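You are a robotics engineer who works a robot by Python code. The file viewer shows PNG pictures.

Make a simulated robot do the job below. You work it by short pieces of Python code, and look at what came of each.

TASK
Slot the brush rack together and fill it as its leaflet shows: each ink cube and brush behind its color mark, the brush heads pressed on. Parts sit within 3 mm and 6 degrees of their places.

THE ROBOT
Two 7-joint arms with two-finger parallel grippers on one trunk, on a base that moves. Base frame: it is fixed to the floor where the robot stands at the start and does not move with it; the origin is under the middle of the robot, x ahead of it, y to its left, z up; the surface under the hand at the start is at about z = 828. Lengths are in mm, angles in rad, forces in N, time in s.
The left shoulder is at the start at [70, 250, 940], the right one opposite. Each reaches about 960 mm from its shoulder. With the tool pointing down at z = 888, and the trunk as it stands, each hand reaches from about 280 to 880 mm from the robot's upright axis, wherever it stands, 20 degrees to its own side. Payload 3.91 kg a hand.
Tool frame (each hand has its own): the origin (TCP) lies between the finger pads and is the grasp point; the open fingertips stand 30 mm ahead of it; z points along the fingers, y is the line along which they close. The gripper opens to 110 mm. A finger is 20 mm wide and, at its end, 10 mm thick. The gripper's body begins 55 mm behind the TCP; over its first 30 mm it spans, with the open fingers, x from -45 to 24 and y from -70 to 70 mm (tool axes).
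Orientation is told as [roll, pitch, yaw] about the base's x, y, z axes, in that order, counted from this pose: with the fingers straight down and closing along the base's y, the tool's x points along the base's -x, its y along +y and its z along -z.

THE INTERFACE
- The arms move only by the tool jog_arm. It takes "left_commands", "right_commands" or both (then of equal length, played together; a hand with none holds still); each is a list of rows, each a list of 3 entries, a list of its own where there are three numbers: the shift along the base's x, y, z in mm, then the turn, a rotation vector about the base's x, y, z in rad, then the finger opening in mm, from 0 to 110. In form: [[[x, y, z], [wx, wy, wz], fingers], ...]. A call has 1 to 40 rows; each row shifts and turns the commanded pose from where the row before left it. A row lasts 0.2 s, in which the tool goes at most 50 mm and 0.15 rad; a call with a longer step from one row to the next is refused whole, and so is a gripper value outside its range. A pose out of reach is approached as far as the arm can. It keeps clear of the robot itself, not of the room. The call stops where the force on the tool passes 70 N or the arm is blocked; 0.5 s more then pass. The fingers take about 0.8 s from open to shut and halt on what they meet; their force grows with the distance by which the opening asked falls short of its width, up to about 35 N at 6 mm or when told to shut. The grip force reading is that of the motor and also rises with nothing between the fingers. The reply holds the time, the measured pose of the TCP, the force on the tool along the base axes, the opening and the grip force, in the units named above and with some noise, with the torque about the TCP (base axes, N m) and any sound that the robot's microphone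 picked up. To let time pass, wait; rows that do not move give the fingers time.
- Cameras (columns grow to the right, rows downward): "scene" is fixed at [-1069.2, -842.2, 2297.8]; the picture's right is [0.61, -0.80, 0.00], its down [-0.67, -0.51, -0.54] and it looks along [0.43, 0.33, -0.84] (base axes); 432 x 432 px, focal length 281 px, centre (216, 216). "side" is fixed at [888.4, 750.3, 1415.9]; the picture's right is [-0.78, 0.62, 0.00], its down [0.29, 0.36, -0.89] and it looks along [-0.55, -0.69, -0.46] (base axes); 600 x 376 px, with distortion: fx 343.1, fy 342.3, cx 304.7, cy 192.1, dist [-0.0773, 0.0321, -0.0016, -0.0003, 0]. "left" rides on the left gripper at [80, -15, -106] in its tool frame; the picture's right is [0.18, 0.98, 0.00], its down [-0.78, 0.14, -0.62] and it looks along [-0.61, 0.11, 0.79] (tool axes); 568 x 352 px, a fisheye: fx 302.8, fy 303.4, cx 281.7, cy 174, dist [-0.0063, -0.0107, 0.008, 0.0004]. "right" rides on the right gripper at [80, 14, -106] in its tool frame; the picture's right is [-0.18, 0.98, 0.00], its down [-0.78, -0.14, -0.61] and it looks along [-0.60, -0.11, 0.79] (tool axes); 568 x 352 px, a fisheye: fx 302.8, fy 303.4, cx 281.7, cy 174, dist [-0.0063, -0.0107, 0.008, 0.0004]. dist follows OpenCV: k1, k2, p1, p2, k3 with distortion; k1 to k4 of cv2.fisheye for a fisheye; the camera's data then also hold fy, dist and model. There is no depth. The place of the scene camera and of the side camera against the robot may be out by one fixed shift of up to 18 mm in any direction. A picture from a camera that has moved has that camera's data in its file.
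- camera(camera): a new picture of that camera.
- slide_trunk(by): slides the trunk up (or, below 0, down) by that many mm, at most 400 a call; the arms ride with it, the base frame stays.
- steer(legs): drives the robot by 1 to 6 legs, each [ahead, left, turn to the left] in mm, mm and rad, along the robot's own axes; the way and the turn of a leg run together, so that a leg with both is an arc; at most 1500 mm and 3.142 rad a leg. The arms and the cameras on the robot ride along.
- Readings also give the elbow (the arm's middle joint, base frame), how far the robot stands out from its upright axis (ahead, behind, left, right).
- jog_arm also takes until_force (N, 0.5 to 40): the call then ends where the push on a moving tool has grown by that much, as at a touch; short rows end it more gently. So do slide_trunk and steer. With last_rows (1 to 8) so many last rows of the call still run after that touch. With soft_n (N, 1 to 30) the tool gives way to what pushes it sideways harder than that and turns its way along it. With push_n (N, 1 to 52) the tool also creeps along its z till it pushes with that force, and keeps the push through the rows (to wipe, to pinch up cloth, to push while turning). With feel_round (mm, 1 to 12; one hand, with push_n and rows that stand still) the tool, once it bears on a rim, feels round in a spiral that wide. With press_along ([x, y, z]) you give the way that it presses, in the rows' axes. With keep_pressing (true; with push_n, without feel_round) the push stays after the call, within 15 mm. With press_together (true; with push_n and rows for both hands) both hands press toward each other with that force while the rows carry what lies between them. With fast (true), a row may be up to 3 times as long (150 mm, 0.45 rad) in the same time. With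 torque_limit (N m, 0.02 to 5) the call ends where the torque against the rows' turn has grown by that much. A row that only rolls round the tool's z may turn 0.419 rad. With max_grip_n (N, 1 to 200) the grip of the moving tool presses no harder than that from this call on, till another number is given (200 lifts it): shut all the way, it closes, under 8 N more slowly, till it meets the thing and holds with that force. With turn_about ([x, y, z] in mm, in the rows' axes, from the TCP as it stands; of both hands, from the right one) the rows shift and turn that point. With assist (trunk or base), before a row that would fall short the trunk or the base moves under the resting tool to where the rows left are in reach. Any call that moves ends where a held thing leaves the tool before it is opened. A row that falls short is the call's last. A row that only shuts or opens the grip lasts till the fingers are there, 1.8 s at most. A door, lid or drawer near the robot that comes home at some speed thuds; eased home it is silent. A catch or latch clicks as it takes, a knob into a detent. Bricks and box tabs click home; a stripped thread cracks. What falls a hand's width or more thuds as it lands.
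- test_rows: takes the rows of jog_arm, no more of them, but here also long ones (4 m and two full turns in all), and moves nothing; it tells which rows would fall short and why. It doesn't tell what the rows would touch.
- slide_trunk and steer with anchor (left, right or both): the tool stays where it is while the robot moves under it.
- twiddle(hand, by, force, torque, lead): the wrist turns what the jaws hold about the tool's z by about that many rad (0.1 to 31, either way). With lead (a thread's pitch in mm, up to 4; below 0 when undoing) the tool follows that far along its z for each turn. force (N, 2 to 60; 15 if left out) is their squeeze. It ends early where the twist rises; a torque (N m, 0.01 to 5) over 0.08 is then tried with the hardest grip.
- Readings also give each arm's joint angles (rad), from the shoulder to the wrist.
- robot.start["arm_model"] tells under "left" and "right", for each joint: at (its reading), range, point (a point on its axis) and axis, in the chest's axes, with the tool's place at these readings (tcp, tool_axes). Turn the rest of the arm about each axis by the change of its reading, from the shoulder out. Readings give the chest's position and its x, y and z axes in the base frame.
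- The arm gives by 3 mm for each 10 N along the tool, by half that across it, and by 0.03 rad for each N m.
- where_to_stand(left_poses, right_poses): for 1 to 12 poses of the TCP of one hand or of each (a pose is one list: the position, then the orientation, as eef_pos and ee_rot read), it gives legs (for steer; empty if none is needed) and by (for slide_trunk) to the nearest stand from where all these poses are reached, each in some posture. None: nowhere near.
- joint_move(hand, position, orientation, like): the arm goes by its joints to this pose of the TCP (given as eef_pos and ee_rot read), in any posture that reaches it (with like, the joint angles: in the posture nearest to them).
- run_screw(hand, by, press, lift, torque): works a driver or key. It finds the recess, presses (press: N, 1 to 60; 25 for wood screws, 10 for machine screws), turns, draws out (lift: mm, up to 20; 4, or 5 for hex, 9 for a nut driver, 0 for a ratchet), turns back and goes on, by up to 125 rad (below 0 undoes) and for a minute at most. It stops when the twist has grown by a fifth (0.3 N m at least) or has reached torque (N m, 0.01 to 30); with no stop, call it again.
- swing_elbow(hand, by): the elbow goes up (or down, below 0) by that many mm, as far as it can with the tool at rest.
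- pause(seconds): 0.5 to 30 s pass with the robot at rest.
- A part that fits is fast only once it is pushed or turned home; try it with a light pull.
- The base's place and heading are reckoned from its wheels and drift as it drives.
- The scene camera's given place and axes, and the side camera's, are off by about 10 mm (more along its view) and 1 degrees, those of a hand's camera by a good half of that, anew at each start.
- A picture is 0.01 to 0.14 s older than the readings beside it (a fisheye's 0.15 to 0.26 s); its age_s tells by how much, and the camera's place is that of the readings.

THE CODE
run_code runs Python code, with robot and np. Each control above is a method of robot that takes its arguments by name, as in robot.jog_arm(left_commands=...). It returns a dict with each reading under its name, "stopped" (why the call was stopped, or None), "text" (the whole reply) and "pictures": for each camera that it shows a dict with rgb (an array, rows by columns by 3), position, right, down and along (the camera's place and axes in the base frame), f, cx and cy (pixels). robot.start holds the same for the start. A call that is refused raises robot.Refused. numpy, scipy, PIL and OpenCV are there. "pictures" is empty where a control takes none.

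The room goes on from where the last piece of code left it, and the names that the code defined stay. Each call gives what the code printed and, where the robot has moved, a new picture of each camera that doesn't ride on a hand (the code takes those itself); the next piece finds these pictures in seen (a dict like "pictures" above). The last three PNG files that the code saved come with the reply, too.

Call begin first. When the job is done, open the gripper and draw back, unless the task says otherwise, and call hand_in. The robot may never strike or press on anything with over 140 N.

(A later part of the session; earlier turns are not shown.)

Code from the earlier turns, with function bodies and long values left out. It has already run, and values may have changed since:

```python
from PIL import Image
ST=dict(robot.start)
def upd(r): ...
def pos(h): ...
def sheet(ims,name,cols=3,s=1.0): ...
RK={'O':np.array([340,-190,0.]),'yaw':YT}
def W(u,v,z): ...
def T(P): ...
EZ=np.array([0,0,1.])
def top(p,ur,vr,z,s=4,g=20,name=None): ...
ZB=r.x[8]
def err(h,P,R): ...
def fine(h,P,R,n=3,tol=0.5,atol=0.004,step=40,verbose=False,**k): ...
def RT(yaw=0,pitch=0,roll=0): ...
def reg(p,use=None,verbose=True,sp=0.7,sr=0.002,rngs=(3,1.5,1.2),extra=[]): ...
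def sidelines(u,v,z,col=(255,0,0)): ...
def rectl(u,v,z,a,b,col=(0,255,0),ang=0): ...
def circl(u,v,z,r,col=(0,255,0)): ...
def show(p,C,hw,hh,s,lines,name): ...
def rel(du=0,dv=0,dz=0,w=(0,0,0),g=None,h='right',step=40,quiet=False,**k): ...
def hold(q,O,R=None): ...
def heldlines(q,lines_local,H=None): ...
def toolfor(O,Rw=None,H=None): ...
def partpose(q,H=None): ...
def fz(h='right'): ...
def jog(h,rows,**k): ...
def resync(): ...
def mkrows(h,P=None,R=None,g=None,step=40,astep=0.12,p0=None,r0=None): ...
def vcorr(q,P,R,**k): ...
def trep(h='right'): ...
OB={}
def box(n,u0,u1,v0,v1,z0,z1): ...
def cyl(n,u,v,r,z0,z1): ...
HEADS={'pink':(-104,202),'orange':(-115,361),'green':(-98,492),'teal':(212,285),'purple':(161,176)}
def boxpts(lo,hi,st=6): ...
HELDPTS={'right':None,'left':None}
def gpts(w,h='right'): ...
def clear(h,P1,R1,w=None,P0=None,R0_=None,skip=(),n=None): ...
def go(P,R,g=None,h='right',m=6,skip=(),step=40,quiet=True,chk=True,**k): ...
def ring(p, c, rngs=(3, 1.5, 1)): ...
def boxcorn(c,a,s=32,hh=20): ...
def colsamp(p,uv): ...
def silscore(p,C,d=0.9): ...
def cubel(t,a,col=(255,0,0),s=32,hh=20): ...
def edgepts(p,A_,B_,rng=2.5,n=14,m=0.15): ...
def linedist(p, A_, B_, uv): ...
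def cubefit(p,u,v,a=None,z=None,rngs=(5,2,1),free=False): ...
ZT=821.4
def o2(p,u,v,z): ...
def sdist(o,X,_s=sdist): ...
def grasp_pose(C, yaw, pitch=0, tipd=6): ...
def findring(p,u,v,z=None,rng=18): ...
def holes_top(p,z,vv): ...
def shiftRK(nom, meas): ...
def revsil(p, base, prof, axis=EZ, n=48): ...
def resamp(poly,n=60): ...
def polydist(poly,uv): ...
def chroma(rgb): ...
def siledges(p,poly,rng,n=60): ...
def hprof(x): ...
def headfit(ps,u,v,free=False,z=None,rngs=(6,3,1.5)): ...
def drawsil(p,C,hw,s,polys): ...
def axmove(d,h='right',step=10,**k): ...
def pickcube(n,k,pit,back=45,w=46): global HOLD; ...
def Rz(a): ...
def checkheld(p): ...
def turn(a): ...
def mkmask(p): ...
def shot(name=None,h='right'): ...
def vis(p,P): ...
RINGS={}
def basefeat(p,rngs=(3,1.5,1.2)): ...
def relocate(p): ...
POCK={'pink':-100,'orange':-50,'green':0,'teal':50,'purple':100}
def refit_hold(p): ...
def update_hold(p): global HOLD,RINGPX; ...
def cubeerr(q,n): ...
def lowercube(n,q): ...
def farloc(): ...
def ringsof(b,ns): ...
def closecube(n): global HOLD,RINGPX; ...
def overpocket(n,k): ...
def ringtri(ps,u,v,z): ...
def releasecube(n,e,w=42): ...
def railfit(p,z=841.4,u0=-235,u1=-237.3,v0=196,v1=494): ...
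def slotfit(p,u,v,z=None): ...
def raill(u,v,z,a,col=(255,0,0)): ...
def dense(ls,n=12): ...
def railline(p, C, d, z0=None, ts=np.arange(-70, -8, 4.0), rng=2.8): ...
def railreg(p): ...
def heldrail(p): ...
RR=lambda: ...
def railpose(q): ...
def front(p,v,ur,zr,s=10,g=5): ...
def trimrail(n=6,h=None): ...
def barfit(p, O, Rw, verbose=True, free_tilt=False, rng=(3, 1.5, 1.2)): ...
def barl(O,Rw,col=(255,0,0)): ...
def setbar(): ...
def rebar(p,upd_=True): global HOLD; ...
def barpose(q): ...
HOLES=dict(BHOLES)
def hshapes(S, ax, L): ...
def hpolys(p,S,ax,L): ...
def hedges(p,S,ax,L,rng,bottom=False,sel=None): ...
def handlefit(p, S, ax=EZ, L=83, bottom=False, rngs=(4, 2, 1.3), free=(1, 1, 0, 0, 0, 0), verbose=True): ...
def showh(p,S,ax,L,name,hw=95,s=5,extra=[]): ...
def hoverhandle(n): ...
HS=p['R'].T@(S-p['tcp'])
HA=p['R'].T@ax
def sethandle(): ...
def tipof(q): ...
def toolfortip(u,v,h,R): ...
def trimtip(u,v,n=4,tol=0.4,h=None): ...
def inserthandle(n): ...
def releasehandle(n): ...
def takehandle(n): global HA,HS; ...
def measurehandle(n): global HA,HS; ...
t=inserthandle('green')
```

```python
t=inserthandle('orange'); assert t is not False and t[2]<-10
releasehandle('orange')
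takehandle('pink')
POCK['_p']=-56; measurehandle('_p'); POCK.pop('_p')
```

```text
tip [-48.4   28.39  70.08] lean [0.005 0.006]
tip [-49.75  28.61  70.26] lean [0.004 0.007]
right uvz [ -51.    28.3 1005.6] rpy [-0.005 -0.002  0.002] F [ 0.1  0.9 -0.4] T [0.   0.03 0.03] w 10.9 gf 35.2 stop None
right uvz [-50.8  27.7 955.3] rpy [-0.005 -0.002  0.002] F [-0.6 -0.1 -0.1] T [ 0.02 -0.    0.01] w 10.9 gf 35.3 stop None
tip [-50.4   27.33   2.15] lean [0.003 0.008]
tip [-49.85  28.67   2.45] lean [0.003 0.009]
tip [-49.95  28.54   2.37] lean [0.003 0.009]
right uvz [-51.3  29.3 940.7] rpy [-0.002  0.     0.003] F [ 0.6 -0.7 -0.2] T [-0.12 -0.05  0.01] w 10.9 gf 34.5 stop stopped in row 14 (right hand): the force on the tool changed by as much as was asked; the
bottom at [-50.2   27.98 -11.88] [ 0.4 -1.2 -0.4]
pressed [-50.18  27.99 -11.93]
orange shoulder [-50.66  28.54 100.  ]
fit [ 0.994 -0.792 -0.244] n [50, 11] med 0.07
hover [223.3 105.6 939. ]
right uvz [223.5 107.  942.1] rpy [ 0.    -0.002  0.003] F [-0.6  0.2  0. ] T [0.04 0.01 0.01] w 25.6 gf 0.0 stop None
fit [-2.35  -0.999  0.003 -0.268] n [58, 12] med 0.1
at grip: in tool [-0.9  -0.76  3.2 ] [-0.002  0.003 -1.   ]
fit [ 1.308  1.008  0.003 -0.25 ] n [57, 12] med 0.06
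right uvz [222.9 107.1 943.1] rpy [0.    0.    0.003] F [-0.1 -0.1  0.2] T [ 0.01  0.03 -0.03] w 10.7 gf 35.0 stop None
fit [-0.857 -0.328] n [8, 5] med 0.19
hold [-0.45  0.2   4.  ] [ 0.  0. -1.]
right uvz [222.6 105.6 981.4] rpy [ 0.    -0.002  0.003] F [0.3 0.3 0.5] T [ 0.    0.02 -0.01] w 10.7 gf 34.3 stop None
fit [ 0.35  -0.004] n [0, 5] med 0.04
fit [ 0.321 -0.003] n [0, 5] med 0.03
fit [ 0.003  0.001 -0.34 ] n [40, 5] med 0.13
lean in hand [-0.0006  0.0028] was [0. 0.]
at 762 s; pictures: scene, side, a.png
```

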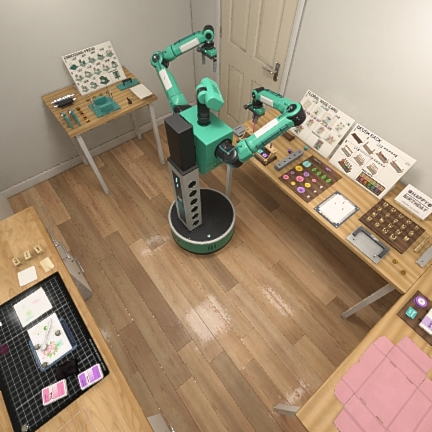

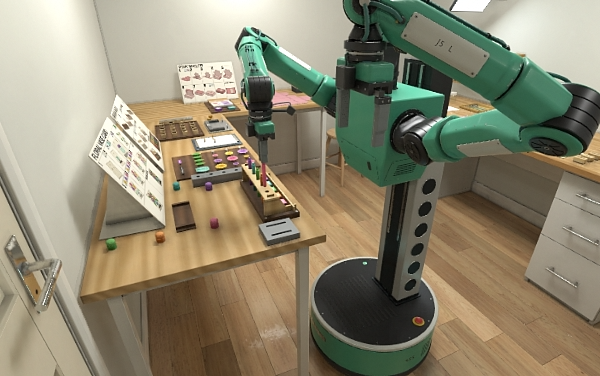

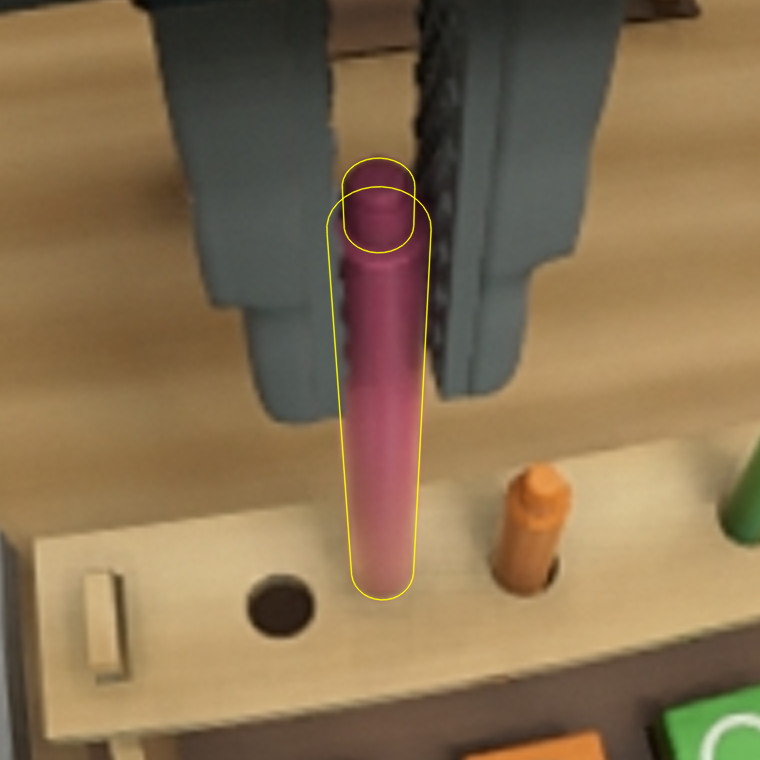

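```python
q=reg(shot())
t=inserthandle('pink'); assert t is not False and t[2]<-10
releasehandle('pink')
go(W(0,10,1060),RT(0,0.12),g=110); va=reg(shot('chk6a'))
go(W(0,-70,1010),RT(0,-0.3)); vb=reg(shot('chk6b'))
PEG={}
for n,u in POCK.items():
    o=[T(handlefit(k,W(u,28,ZB+100),EZ,34,verbose=False)[0]) for k in(va,vb) if vis(k,W(u,28,ZB+104))]; print(n,np.round(o,1).tolist())
sheet([show(va,W(0,10,ZB+60),200,80,4,[],None),show(vb,W(0,0,ZB+55),200,90,4,[],None)],'a.png',1)
```

```text
feat [('t0', [-1.8, 0.7]), ('r_purple', [-1.7, 1.0]), ('r_teal', [-1.6, 0.9]), ('r_orange', [-1.6, 0.7]), ('r_green', [-1.6, 0.8])]
true tcp [ -78.79   27.89 1031.82] d [ 1.59 -0.54 -0.28] [-0.0006  0.0008 -0.0014] rms px 0.06
tip [-99.11  29.02  70.24] lean [0.002 0.004]
tip [-99.16  28.16  70.46] lean [0.002 0.003]
tip [-99.97  27.95  70.08] lean [0.003 0.005]
tip [-100.1    28.92   70.55] lean [0.003 0.003]
right uvz [-100.8   27.6 1009.4] rpy [0.    0.    0.003] F [ 0.2  0.3 -0.2] T [ 0.03 -0.   -0.01] w 10.7 gf 35.1 stop None
right uvz [-100.9   29.9  959.9] rpy [0.    0.    0.005] F [ 0.4 -0.2  0.4] T [-0.03 -0.01 -0.01] w 10.7 gf 35.3 stop None
tip [-100.     28.53    3.3 ] lean [0.001 0.002]
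tip [-99.96  28.62   3.35] lean [0.001 0.002]
tip [-100.4    28.02    3.46] lean [0.001 0.003]
right uvz [-101.4   29.3  942.4] rpy [0.    0.001 0.002] F [-0.  -0.6  0.8] T [ 0.03 -0.02  0.01] w 10.7 gf 34.5 stop stopped in row 15 (right hand): the force on the tool changed by as much as was asked; the
bottom at [-99.87  28.51 -12.24] [0.1 0.3 0.1]
pressed [-99.92  27.89 -12.39]
pink shoulder [-100.27   27.72  100.  ]
feat [('r_purple', [-1.1, 0.4]), ('r_teal', [-1.1, 0.2]), ('r_orange', [-1.0, 0.1]), ('r_pink', [-1.1, -0.0]), ('r_green', [-1.1, 0.1])]
true tcp [   1.03    9.74 1059.88] d [ 0.85 -0.13 -0.02] [-0.001   0.0005 -0.0013] rms px 0.04
feat [('r_purple', [-0.7, 0.9]), ('r_teal', [-0.6, 0.9]), ('r_orange', [-0.6, 0.7]), ('r_pink', [-0.7, 0.6]), ('r_green', [-0.7, 0.8])]
true tcp [   1.33  -69.06 1010.06] d [ 0.54 -0.61 -0.04] [-0.0003  0.0008 -0.001 ] rms px 0.04
pink [[-100.4, 27.4, 939.4]]
orange [[-50.7, 28.2, 939.3], [-50.8, 29.3, 939.7]]
green [[-0.8, 28.1, 939.3], [-0.5, 28.5, 939.5]]
teal [[49.9, 28.2, 939.3], [50.5, 28.5, 939.5]]
purple [[101.6, 28.5, 939.5]]
at 789 s; pictures: scene, side, a.png
```

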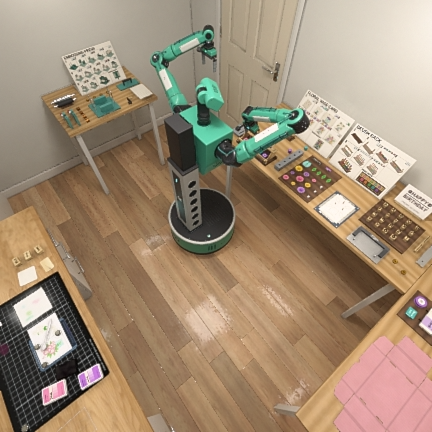

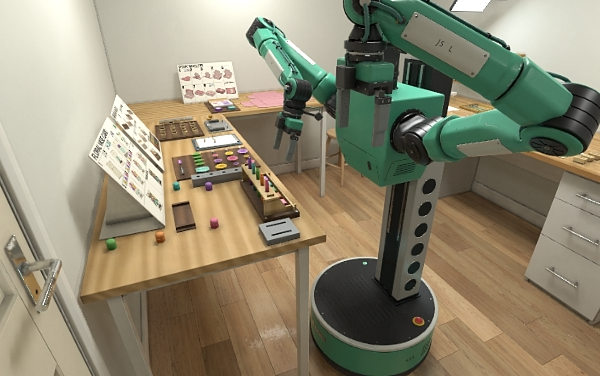

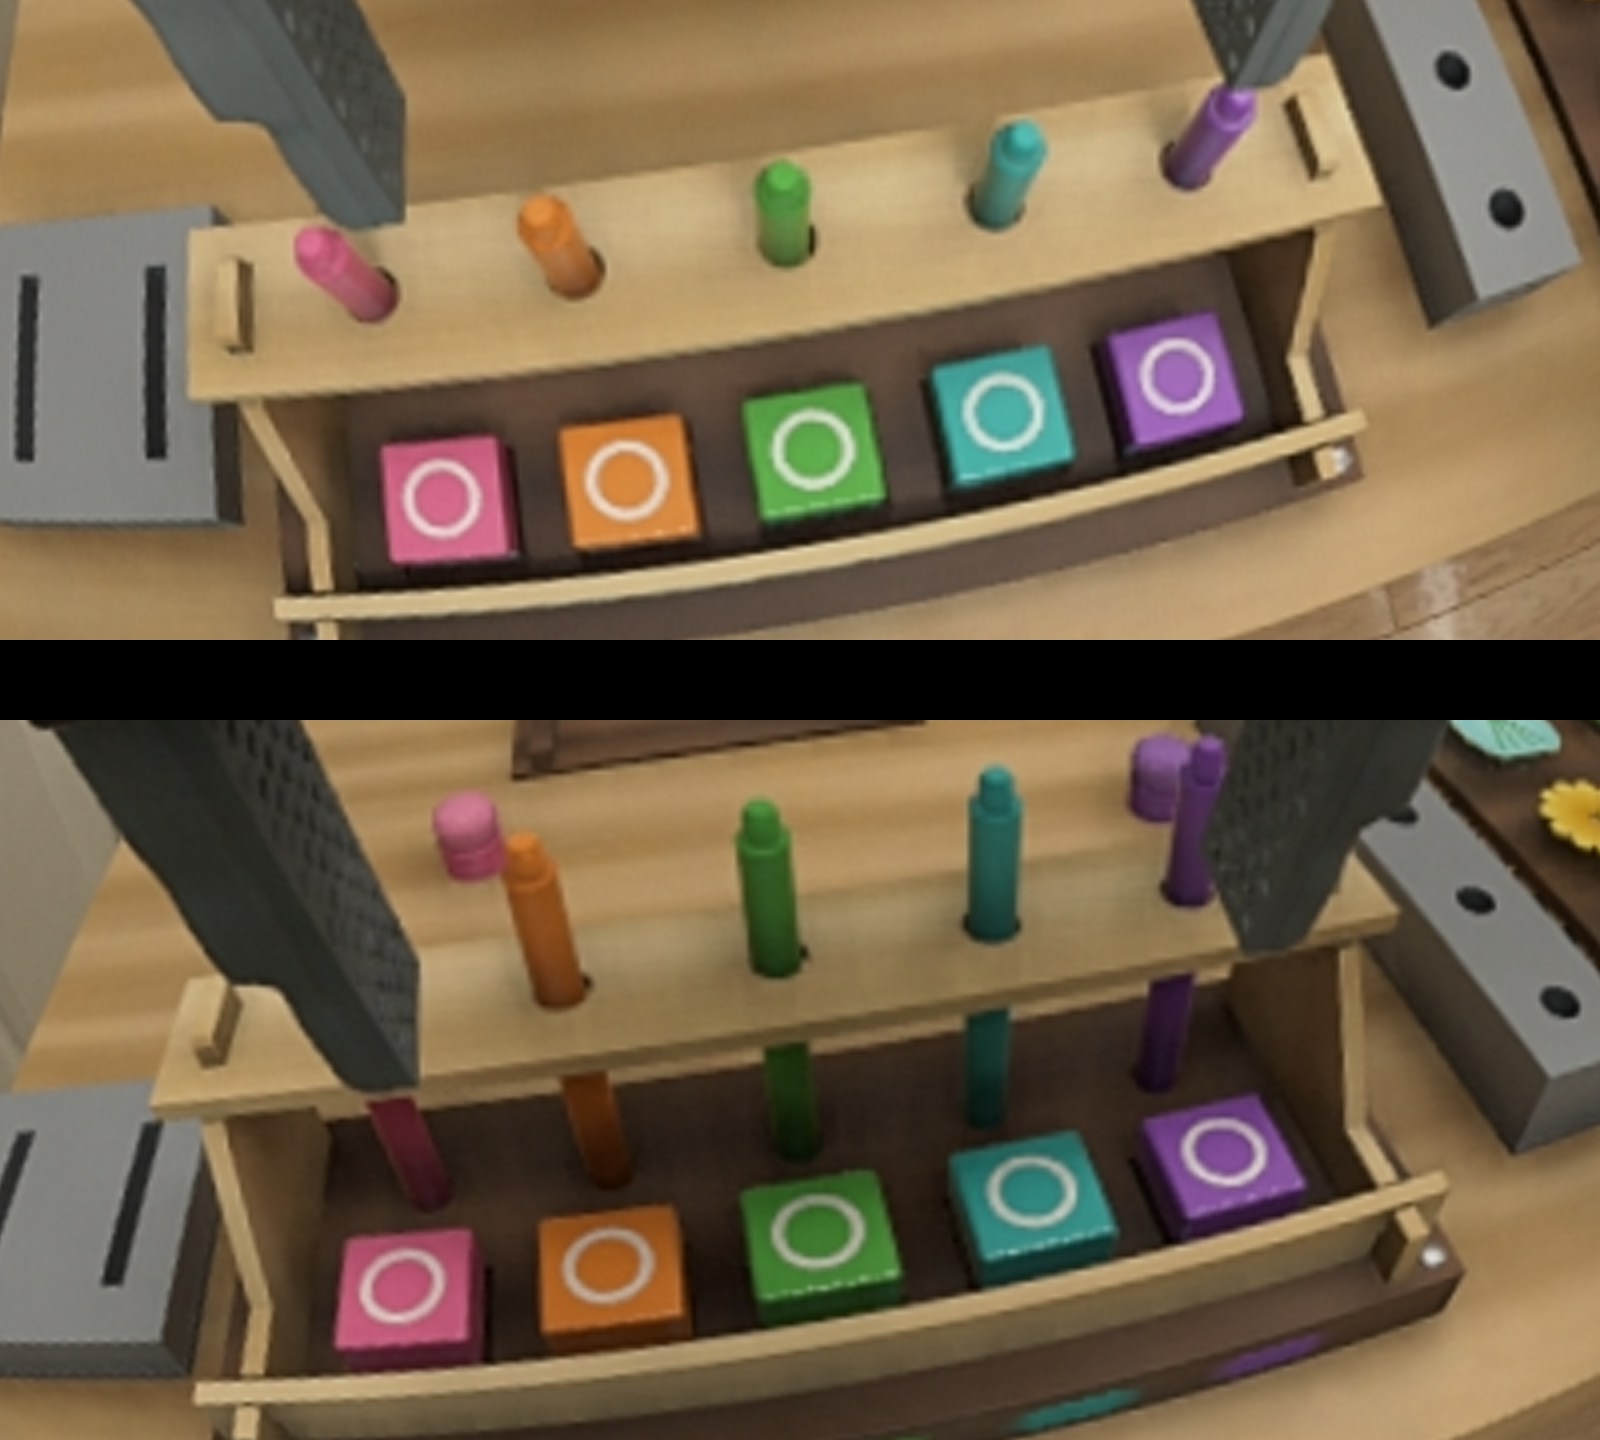

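```python
import inspect
print(HEADS, RK, list(OB.keys()) if isinstance(OB,dict) else OB)
print(T(pos('right')))
```

```text
{'pink': (-104, 202), 'orange': (np.float64(-115.1), np.float64(366.41)), 'green': (np.float64(-97.02), np.float64(500.36)), 'teal': (212, 285), 'purple': (161, 176)} {'O': array([ 343.52074661, -177.97015751,    0.        ]), 'yaw': np.float64(-0.2620764880685207)} ['table', 'base', 'sstand', 'sideL_tab', 'sideL_hi', 'sideL_lo', 'sideL_sl0', 'sideL_sl1', 'sideL_sl2', 'sideL_sl3', 'sideR_tab', 'sideR_hi', 'sideR_lo', 'sideR_sl0', 'sideR_sl1', 'sideR_sl2', 'sideR_sl3', 'bstand', 'head_pink', 'head_orange', 'head_green', 'head_teal', 'head_purple', 'rest', 'flowers', 'wall', 'leaf', 'cube_purple', 'cube_teal', 'cube_green', 'cube_orange', 'cube_pink', 'rail', 'topbar', 'rbrush_purple', 'rbrush_teal', 'rbrush_green', 'rbrush_orange', 'rbrush_pink']
[   0.79212724  -68.45290506 1010.1       ]
at 789 s; pictures: none, as the robot has not moved
```

```python
for k,o in OB.items(): print(k,[np.round(x,1).tolist() if not isinstance(x,str) else x for x in o])
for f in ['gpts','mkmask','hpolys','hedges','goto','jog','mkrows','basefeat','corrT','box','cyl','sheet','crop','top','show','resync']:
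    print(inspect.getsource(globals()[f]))
print(RINGS)
a=robot.camera(camera='side')['pictures']['side']; b=robot.camera(camera='scene')['pictures']['scene']
Image.fromarray(a['rgb']).resize((1200,752),Image.LANCZOS).save('side.png')
p=shot('h0'); Image.fromarray(p['rgb'][::-1,::-1]).resize((1136,704),Image.LANCZOS).save('r.png')
```

```text
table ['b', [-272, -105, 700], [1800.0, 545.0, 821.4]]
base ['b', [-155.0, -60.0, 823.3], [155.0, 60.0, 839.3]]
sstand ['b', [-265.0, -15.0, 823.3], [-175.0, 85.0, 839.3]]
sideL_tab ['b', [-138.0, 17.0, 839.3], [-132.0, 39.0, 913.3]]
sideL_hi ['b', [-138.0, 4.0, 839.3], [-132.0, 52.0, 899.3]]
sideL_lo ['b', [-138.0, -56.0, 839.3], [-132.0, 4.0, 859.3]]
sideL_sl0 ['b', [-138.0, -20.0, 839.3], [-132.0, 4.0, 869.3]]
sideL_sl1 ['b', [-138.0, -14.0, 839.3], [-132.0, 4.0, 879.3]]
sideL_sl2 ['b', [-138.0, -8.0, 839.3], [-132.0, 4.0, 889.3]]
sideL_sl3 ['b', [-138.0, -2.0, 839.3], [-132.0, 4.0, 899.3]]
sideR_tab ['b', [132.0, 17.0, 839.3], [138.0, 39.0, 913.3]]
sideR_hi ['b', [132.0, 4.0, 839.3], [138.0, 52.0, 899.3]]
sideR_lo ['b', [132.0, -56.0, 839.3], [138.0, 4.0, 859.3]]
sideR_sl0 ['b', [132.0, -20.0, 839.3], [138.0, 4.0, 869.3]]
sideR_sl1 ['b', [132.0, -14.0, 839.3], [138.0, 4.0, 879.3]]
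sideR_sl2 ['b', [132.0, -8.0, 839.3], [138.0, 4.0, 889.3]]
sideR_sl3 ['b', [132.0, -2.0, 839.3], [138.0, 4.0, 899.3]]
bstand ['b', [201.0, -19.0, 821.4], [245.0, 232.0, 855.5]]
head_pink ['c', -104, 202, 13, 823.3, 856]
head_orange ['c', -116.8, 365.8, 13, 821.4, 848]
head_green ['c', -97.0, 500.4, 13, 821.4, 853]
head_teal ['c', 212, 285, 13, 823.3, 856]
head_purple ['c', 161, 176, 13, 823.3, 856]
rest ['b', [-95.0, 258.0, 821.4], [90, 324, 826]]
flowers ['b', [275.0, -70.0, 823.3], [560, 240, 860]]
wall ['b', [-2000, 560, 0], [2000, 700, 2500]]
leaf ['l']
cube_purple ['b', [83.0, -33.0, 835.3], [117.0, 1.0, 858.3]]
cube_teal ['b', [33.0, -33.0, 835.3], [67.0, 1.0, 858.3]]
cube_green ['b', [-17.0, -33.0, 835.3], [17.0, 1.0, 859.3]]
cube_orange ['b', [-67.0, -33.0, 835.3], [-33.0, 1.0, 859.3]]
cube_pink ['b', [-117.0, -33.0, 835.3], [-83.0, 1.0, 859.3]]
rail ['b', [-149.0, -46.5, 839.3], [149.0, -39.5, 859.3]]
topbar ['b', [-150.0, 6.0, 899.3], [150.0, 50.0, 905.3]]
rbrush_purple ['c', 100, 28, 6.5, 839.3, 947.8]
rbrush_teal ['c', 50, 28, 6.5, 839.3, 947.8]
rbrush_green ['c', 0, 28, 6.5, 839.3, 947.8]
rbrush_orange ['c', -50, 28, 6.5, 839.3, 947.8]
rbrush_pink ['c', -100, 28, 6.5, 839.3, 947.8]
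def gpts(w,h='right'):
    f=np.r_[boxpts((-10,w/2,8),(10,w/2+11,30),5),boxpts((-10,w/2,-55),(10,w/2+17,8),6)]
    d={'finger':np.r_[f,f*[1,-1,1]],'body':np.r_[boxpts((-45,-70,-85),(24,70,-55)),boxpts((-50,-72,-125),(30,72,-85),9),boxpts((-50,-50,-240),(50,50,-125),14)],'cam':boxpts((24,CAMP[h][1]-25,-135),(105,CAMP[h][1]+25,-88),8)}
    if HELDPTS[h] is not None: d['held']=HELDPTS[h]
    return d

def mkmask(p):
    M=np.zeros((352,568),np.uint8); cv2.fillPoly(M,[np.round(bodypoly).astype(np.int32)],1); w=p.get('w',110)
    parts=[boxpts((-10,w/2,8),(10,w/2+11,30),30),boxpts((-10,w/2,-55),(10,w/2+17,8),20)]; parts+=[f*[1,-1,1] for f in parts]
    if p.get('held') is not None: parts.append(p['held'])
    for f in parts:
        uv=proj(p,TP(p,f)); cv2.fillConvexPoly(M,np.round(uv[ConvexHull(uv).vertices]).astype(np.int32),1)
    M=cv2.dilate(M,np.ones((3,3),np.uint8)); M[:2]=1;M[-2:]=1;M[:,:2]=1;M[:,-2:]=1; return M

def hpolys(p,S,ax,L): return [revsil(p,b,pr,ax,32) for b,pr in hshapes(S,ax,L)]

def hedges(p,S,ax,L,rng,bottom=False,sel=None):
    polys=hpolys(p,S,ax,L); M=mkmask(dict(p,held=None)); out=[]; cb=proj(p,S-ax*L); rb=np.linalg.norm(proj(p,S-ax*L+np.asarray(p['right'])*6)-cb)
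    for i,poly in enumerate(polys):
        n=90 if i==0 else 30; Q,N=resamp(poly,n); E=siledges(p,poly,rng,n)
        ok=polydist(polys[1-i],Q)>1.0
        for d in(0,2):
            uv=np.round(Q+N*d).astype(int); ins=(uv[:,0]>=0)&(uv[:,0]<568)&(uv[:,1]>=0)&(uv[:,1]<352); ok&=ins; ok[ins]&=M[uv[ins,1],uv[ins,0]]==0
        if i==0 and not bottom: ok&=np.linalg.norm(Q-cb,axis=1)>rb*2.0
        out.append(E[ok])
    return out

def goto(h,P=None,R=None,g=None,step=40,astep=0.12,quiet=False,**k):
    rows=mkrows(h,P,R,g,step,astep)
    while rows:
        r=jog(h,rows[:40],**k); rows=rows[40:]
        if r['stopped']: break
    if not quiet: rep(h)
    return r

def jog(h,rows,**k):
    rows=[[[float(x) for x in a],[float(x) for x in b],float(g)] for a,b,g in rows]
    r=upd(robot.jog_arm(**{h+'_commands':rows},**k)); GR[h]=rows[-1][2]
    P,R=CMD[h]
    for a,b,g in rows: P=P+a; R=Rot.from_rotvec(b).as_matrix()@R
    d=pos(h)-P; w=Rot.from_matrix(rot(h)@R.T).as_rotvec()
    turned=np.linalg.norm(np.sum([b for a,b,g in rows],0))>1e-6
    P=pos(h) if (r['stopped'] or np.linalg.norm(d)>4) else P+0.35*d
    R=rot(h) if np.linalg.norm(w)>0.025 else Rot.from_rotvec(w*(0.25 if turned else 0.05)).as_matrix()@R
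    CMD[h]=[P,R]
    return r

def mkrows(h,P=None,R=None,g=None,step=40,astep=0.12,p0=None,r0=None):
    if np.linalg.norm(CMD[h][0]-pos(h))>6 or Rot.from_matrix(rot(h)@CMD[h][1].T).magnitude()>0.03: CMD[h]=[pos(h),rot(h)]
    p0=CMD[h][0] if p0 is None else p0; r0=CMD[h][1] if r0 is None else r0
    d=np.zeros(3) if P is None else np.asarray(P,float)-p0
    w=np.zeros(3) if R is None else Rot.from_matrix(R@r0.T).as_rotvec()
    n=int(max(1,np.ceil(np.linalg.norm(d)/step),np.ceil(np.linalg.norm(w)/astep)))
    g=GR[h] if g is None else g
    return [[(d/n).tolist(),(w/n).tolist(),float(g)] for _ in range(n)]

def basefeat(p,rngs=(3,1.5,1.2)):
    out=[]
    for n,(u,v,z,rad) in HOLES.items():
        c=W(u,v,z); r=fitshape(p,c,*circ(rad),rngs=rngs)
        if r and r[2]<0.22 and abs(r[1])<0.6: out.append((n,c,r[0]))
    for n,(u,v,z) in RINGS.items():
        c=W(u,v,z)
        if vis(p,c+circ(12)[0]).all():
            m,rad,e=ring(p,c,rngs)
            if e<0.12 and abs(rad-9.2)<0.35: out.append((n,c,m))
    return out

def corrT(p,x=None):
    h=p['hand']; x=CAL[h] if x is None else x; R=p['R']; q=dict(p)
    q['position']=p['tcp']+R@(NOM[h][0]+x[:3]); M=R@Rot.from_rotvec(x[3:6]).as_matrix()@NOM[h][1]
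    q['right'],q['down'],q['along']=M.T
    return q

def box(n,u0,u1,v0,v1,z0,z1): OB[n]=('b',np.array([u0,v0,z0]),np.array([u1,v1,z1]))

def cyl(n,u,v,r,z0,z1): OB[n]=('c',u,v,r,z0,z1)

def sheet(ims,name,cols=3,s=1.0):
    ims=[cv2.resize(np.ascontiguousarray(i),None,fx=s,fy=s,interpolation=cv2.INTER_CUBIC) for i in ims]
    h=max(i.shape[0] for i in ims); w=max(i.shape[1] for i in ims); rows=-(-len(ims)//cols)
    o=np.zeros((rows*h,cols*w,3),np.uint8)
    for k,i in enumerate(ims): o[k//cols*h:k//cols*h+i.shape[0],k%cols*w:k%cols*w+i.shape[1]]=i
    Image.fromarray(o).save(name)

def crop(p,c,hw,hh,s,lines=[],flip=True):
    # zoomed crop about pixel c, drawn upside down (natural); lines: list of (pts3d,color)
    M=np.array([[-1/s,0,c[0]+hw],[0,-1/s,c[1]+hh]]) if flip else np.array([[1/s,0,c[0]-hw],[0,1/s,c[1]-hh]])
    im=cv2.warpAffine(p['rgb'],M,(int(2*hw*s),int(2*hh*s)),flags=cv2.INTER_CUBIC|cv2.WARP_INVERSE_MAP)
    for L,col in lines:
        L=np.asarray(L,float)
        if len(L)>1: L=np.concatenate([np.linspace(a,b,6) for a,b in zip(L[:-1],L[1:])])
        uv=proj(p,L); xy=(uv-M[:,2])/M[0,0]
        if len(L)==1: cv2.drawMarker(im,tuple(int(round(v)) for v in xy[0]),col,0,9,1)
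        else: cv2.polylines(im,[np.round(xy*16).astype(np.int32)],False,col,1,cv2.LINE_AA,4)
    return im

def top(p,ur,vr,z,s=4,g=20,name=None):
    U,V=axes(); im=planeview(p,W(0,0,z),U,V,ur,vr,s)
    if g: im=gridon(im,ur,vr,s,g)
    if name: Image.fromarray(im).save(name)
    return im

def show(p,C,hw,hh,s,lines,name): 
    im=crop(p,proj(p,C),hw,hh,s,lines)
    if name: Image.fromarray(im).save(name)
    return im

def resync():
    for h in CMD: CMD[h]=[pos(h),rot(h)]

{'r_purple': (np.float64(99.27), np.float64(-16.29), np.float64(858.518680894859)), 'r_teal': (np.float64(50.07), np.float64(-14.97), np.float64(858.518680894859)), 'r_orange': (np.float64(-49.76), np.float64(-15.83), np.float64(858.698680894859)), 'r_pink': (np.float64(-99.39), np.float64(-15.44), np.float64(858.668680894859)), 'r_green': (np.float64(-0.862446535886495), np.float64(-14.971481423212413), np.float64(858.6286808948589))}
at 790 s; pictures: scene, side, side.png, r.png
```

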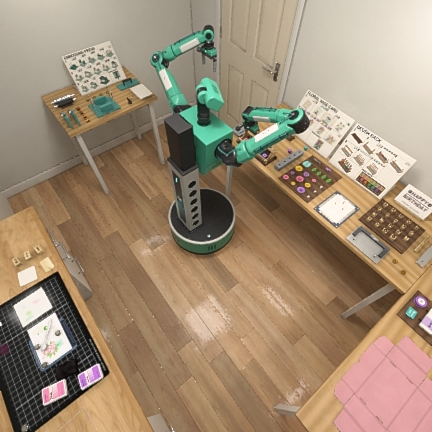

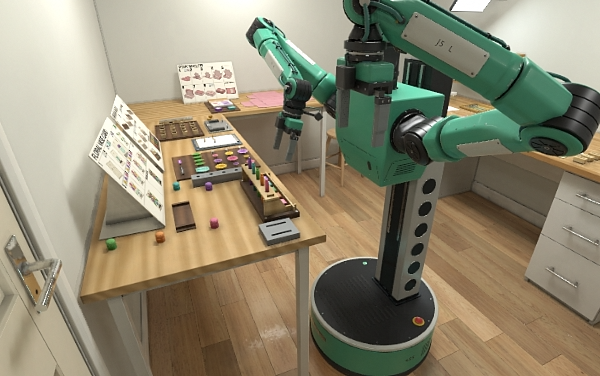

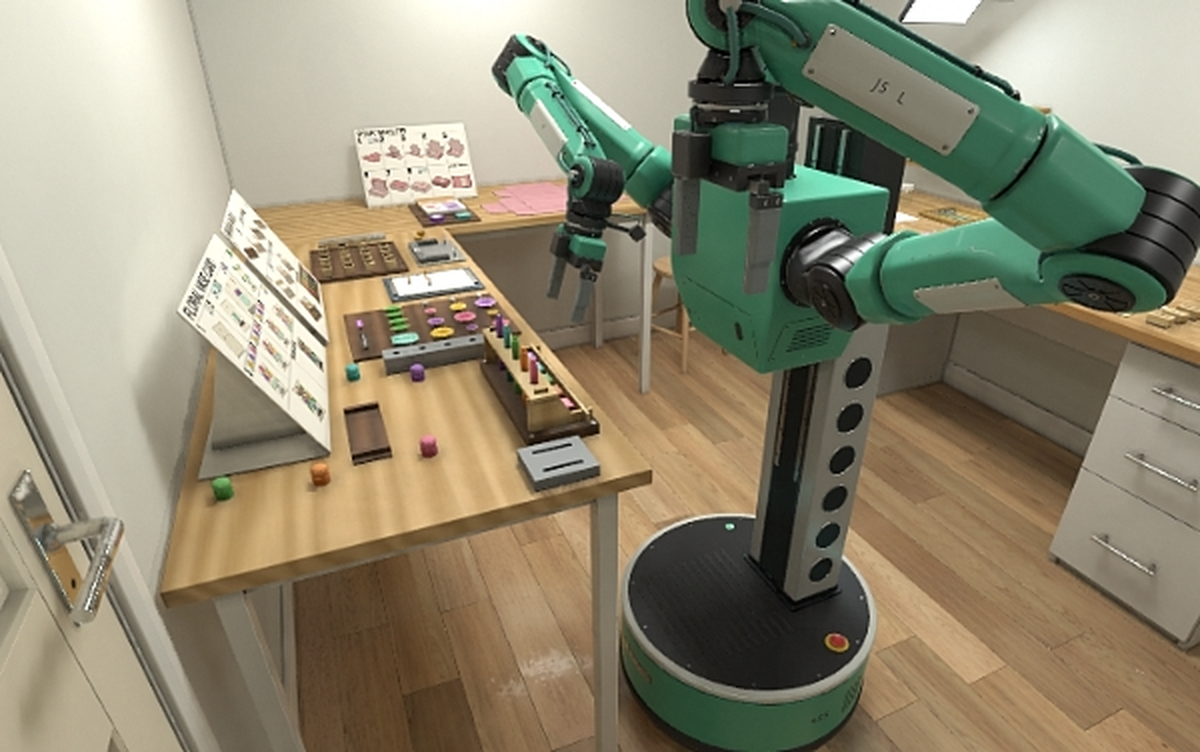

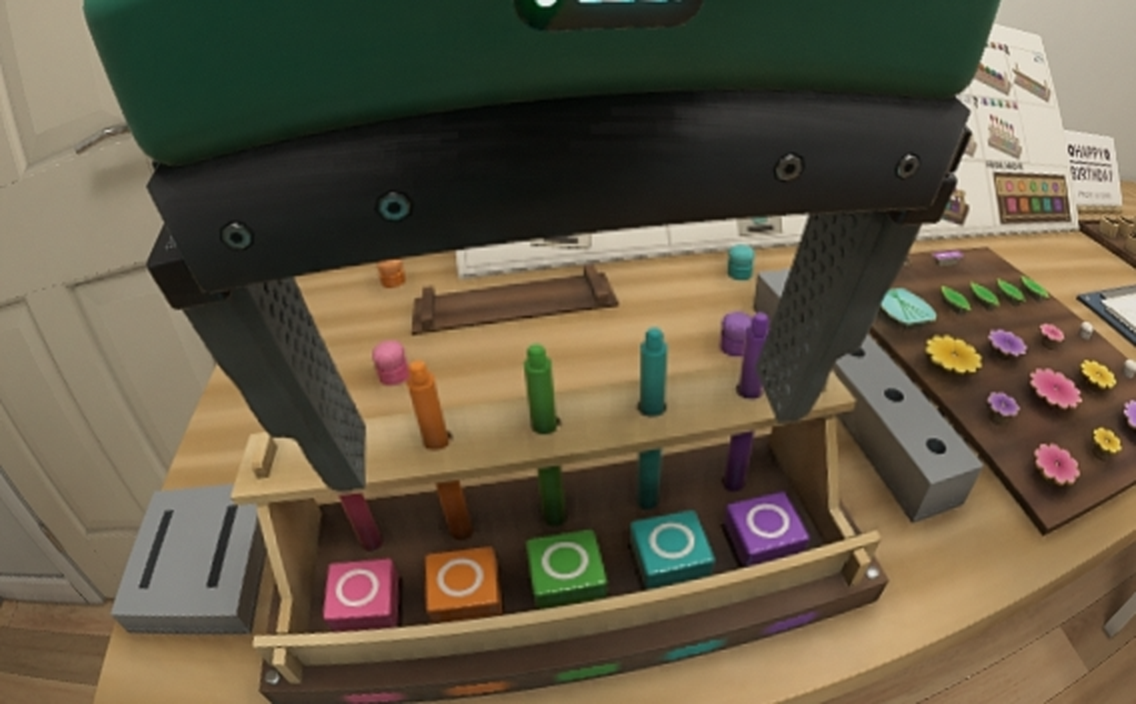

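```python
go(W(0,-40,1030),RT(0,-0.15))
go(W(161,150,1020),RT(0,0))
go(W(161,180,915),RT(0,0),g=56)
upd(robot.pause(seconds=0.5))
p=shot('hp1')
x,e=headfit([p],161,176,rngs=(8,4,2,1.5)); print(x,e)
im=drawsil(p,W(x[0],x[1],ZT+13),45,8,[revsil(p,W(x[0],x[1],ZT),hprof(x[2:]))])
im2=drawsil(p,W(x[0],x[1],ZT+13),45,8,[])
sheet([im,im2],'a.png',2)
Image.fromarray(p['rgb'][::-1,::-1]).resize((1136,704),Image.LANCZOS).save('r.png')
```

```text
[162.06 178.16  11.99  12.48  26.     4.  ] 0.1
at 795 s; pictures: scene, side, a.png, r.png
```

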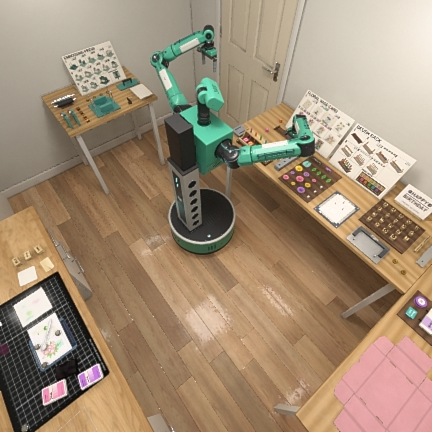

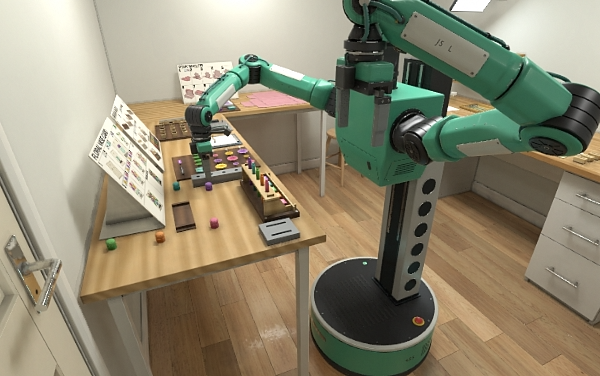

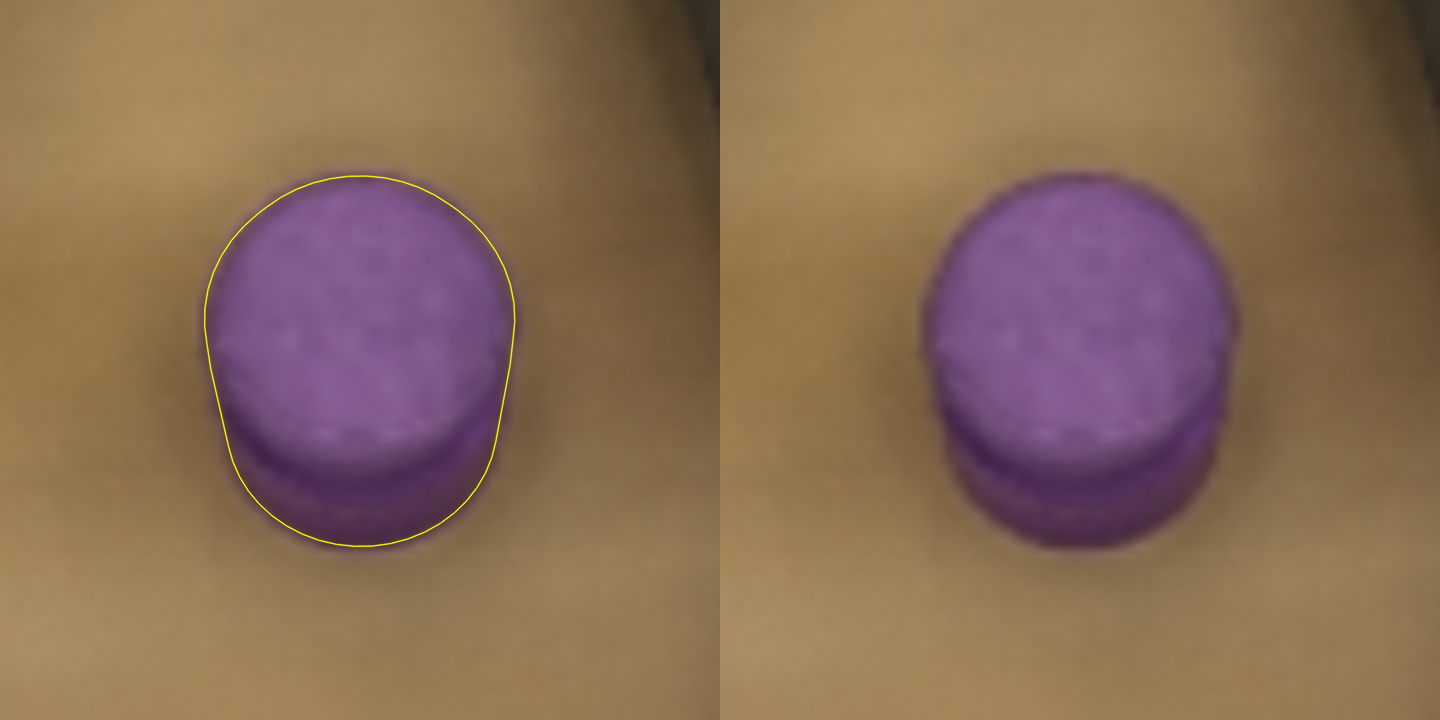

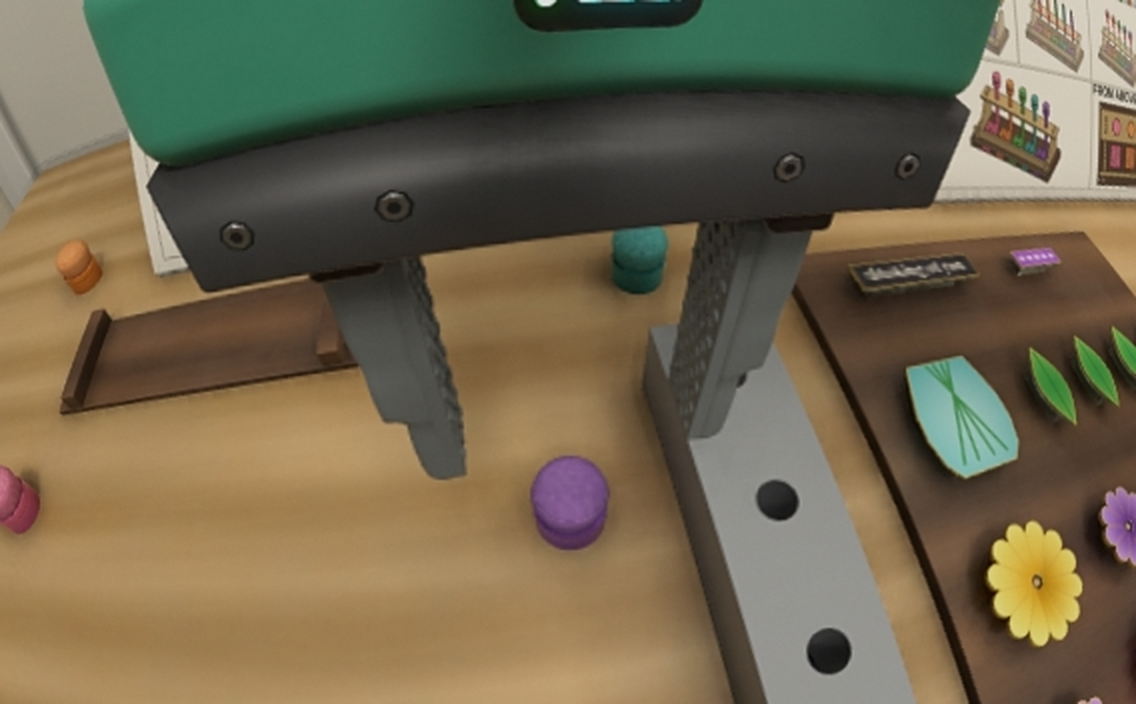

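```python
HEADS['purple']=(x[0],x[1]); cyl('head_purple',x[0],x[1],12.5,ZT,ZT+27)
top(p,(130,260),(120,260),855.0,5,10,'a.png')
go(W(x[0],x[1],ZT+30+36),RT(0,0),g=36,skip=('head_purple',))
upd(robot.pause(seconds=0.5))
p2=shot('hp2')
x2,e=headfit([p2],x[0],x[1]); print(x2,e,T(p2['tcp']))
print(headfit([p,p2],x[0],x[1],free=True))
print(clear('right',W(x[0],x[1],ZT+33),RT(0,0),36,skip=('head_purple',)))
show(p2,W(x[0],x[1],ZT+13),100,70,5,[],'b.png');
```

```text
Traceback (most recent call last):
  File "code107", line 3, in <module>
    go(W(x[0],x[1],ZT+30+36),RT(0,0),g=36,skip=('head_purple',))
    ~~^^^^^^^^^^^^^^^^^^^^^^^^^^^^^^^^^^^^^^^^^^^^^^^^^^^^^^^^^^
  File "code46", line 52, in go
    if c and c[0][1]<m: raise Exception('too close %s'%c)
                        ^^^^^^^^^^^^^^^^^^^^^^^^^^^^^^^^^
Exception: too close [('finger:bstand', 1.9), ('finger:leaf', 149.8), ('body:leaf', 161.1), ('cam:leaf', 239.1)]
at 795 s; pictures: a.png
```

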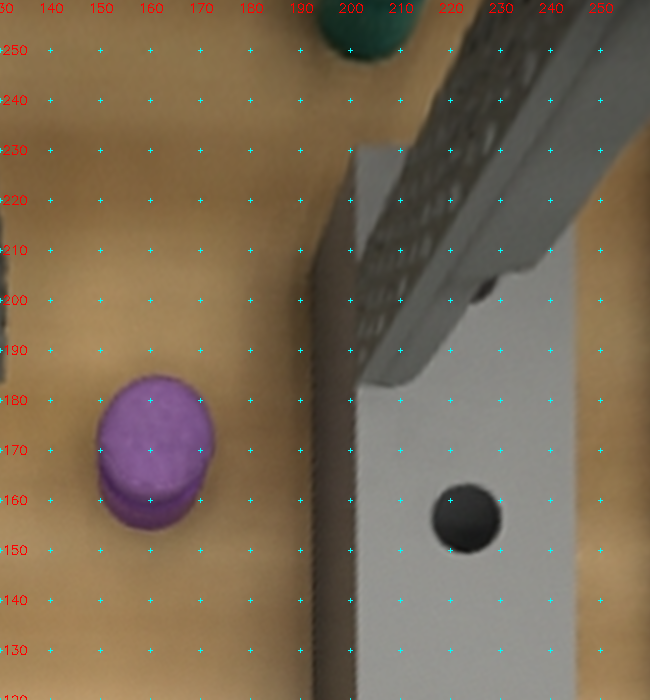

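```python
rel(g=36,quiet=True); upd(robot.pause(seconds=0.5))
go(W(x[0],x[1],ZT+30+36),RT(0,0),g=36,skip=('head_purple',))
upd(robot.pause(seconds=0.5))
p2=shot('hp2')
x2,e=headfit([p2],x[0],x[1]); print(x2,e,T(p2['tcp']))
print(headfit([p,p2],x[0],x[1],free=True))
print(clear('right',W(x[0],x[1],ZT+33),RT(0,0),36,skip=('head_purple',)))
show(p2,W(x[0],x[1],ZT+13),100,70,5,[],'b.png');
```

```text
[162.28 177.88  11.99  12.43  26.     4.  ] 0.1 [162.76287836 178.02787671 887.8       ]
(array([162.1 , 177.45,  11.54,  12.29,  26.46,   3.11]), 0.19)
[('finger:table', 3.0), ('finger:bstand', 3.8), ('finger:leaf', 133.6), ('body:leaf', 144.6)]
at 798 s; pictures: scene, side, b.png
```

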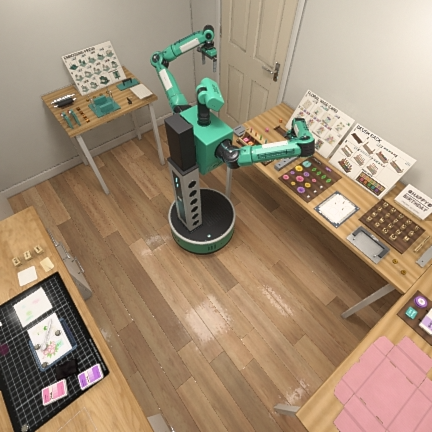

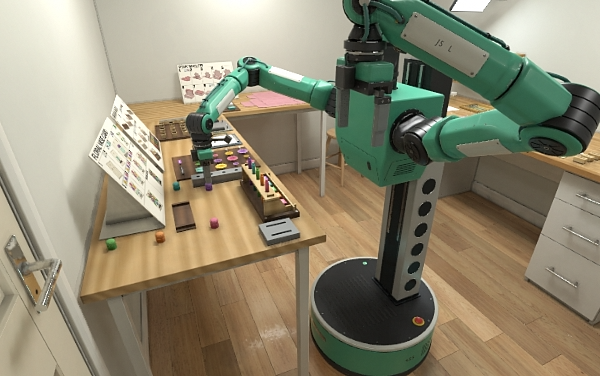

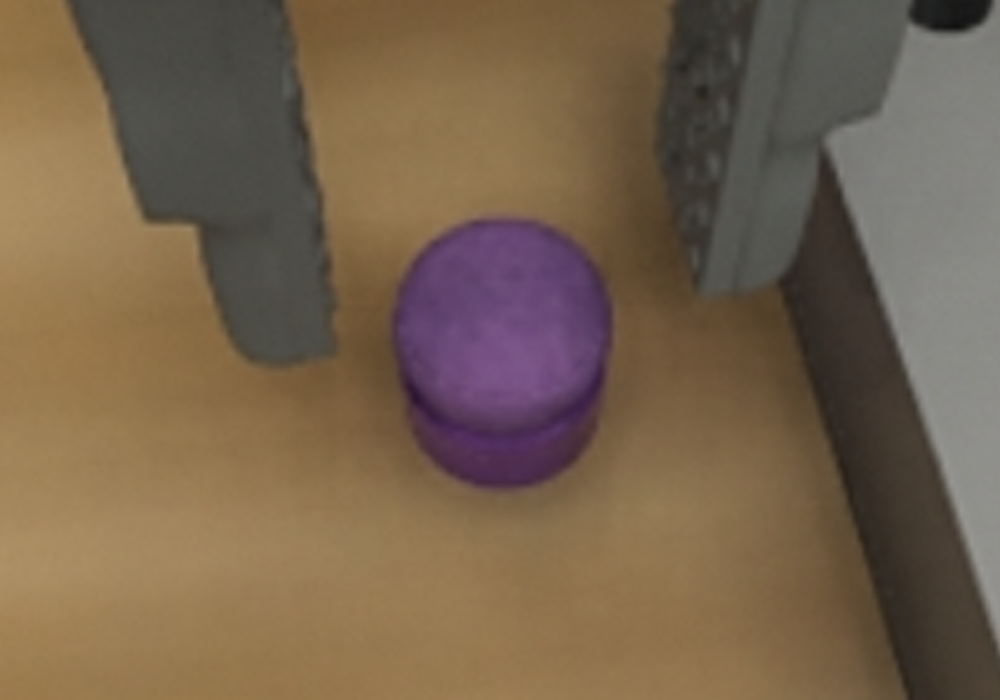

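```python
vcorr(p2,W(162.0,177.7,887.8),RT(0,0),quiet=True)
rel(dz=-(887.8-(ZT+33.5)),step=10,until_force=5)
p3=shot('hp3'); print(T(p3['tcp']))
rel(g=0); print(fz())
p4=shot('hp4'); print(T(p4['tcp']))
sheet([show(q,W(162,177.7,ZT+13),80,60,5,[],None) for q in(p3,p4)],'b.png',2)
```

```text
right uvz [162.4 179.2 854.2] rpy [-0.002 -0.003 -0.001] F [0.7 0.9 0.6] T [-0.01 -0.01  0.  ] w 36.2 gf 0.0 stop None
[162.28471218 179.03849885 854.4       ]
right uvz [162.  178.6 854.5] rpy [-0.002 -0.001 -0.001] F [0.3 0.4 0.6] T [-0.02  0.    0.06] w 23.8 gf 35.0 stop None
[ 0.1  0.1 -0.3]
[161.97609656 178.64510795 854.5       ]
at 802 s; pictures: scene, side, b.png
```

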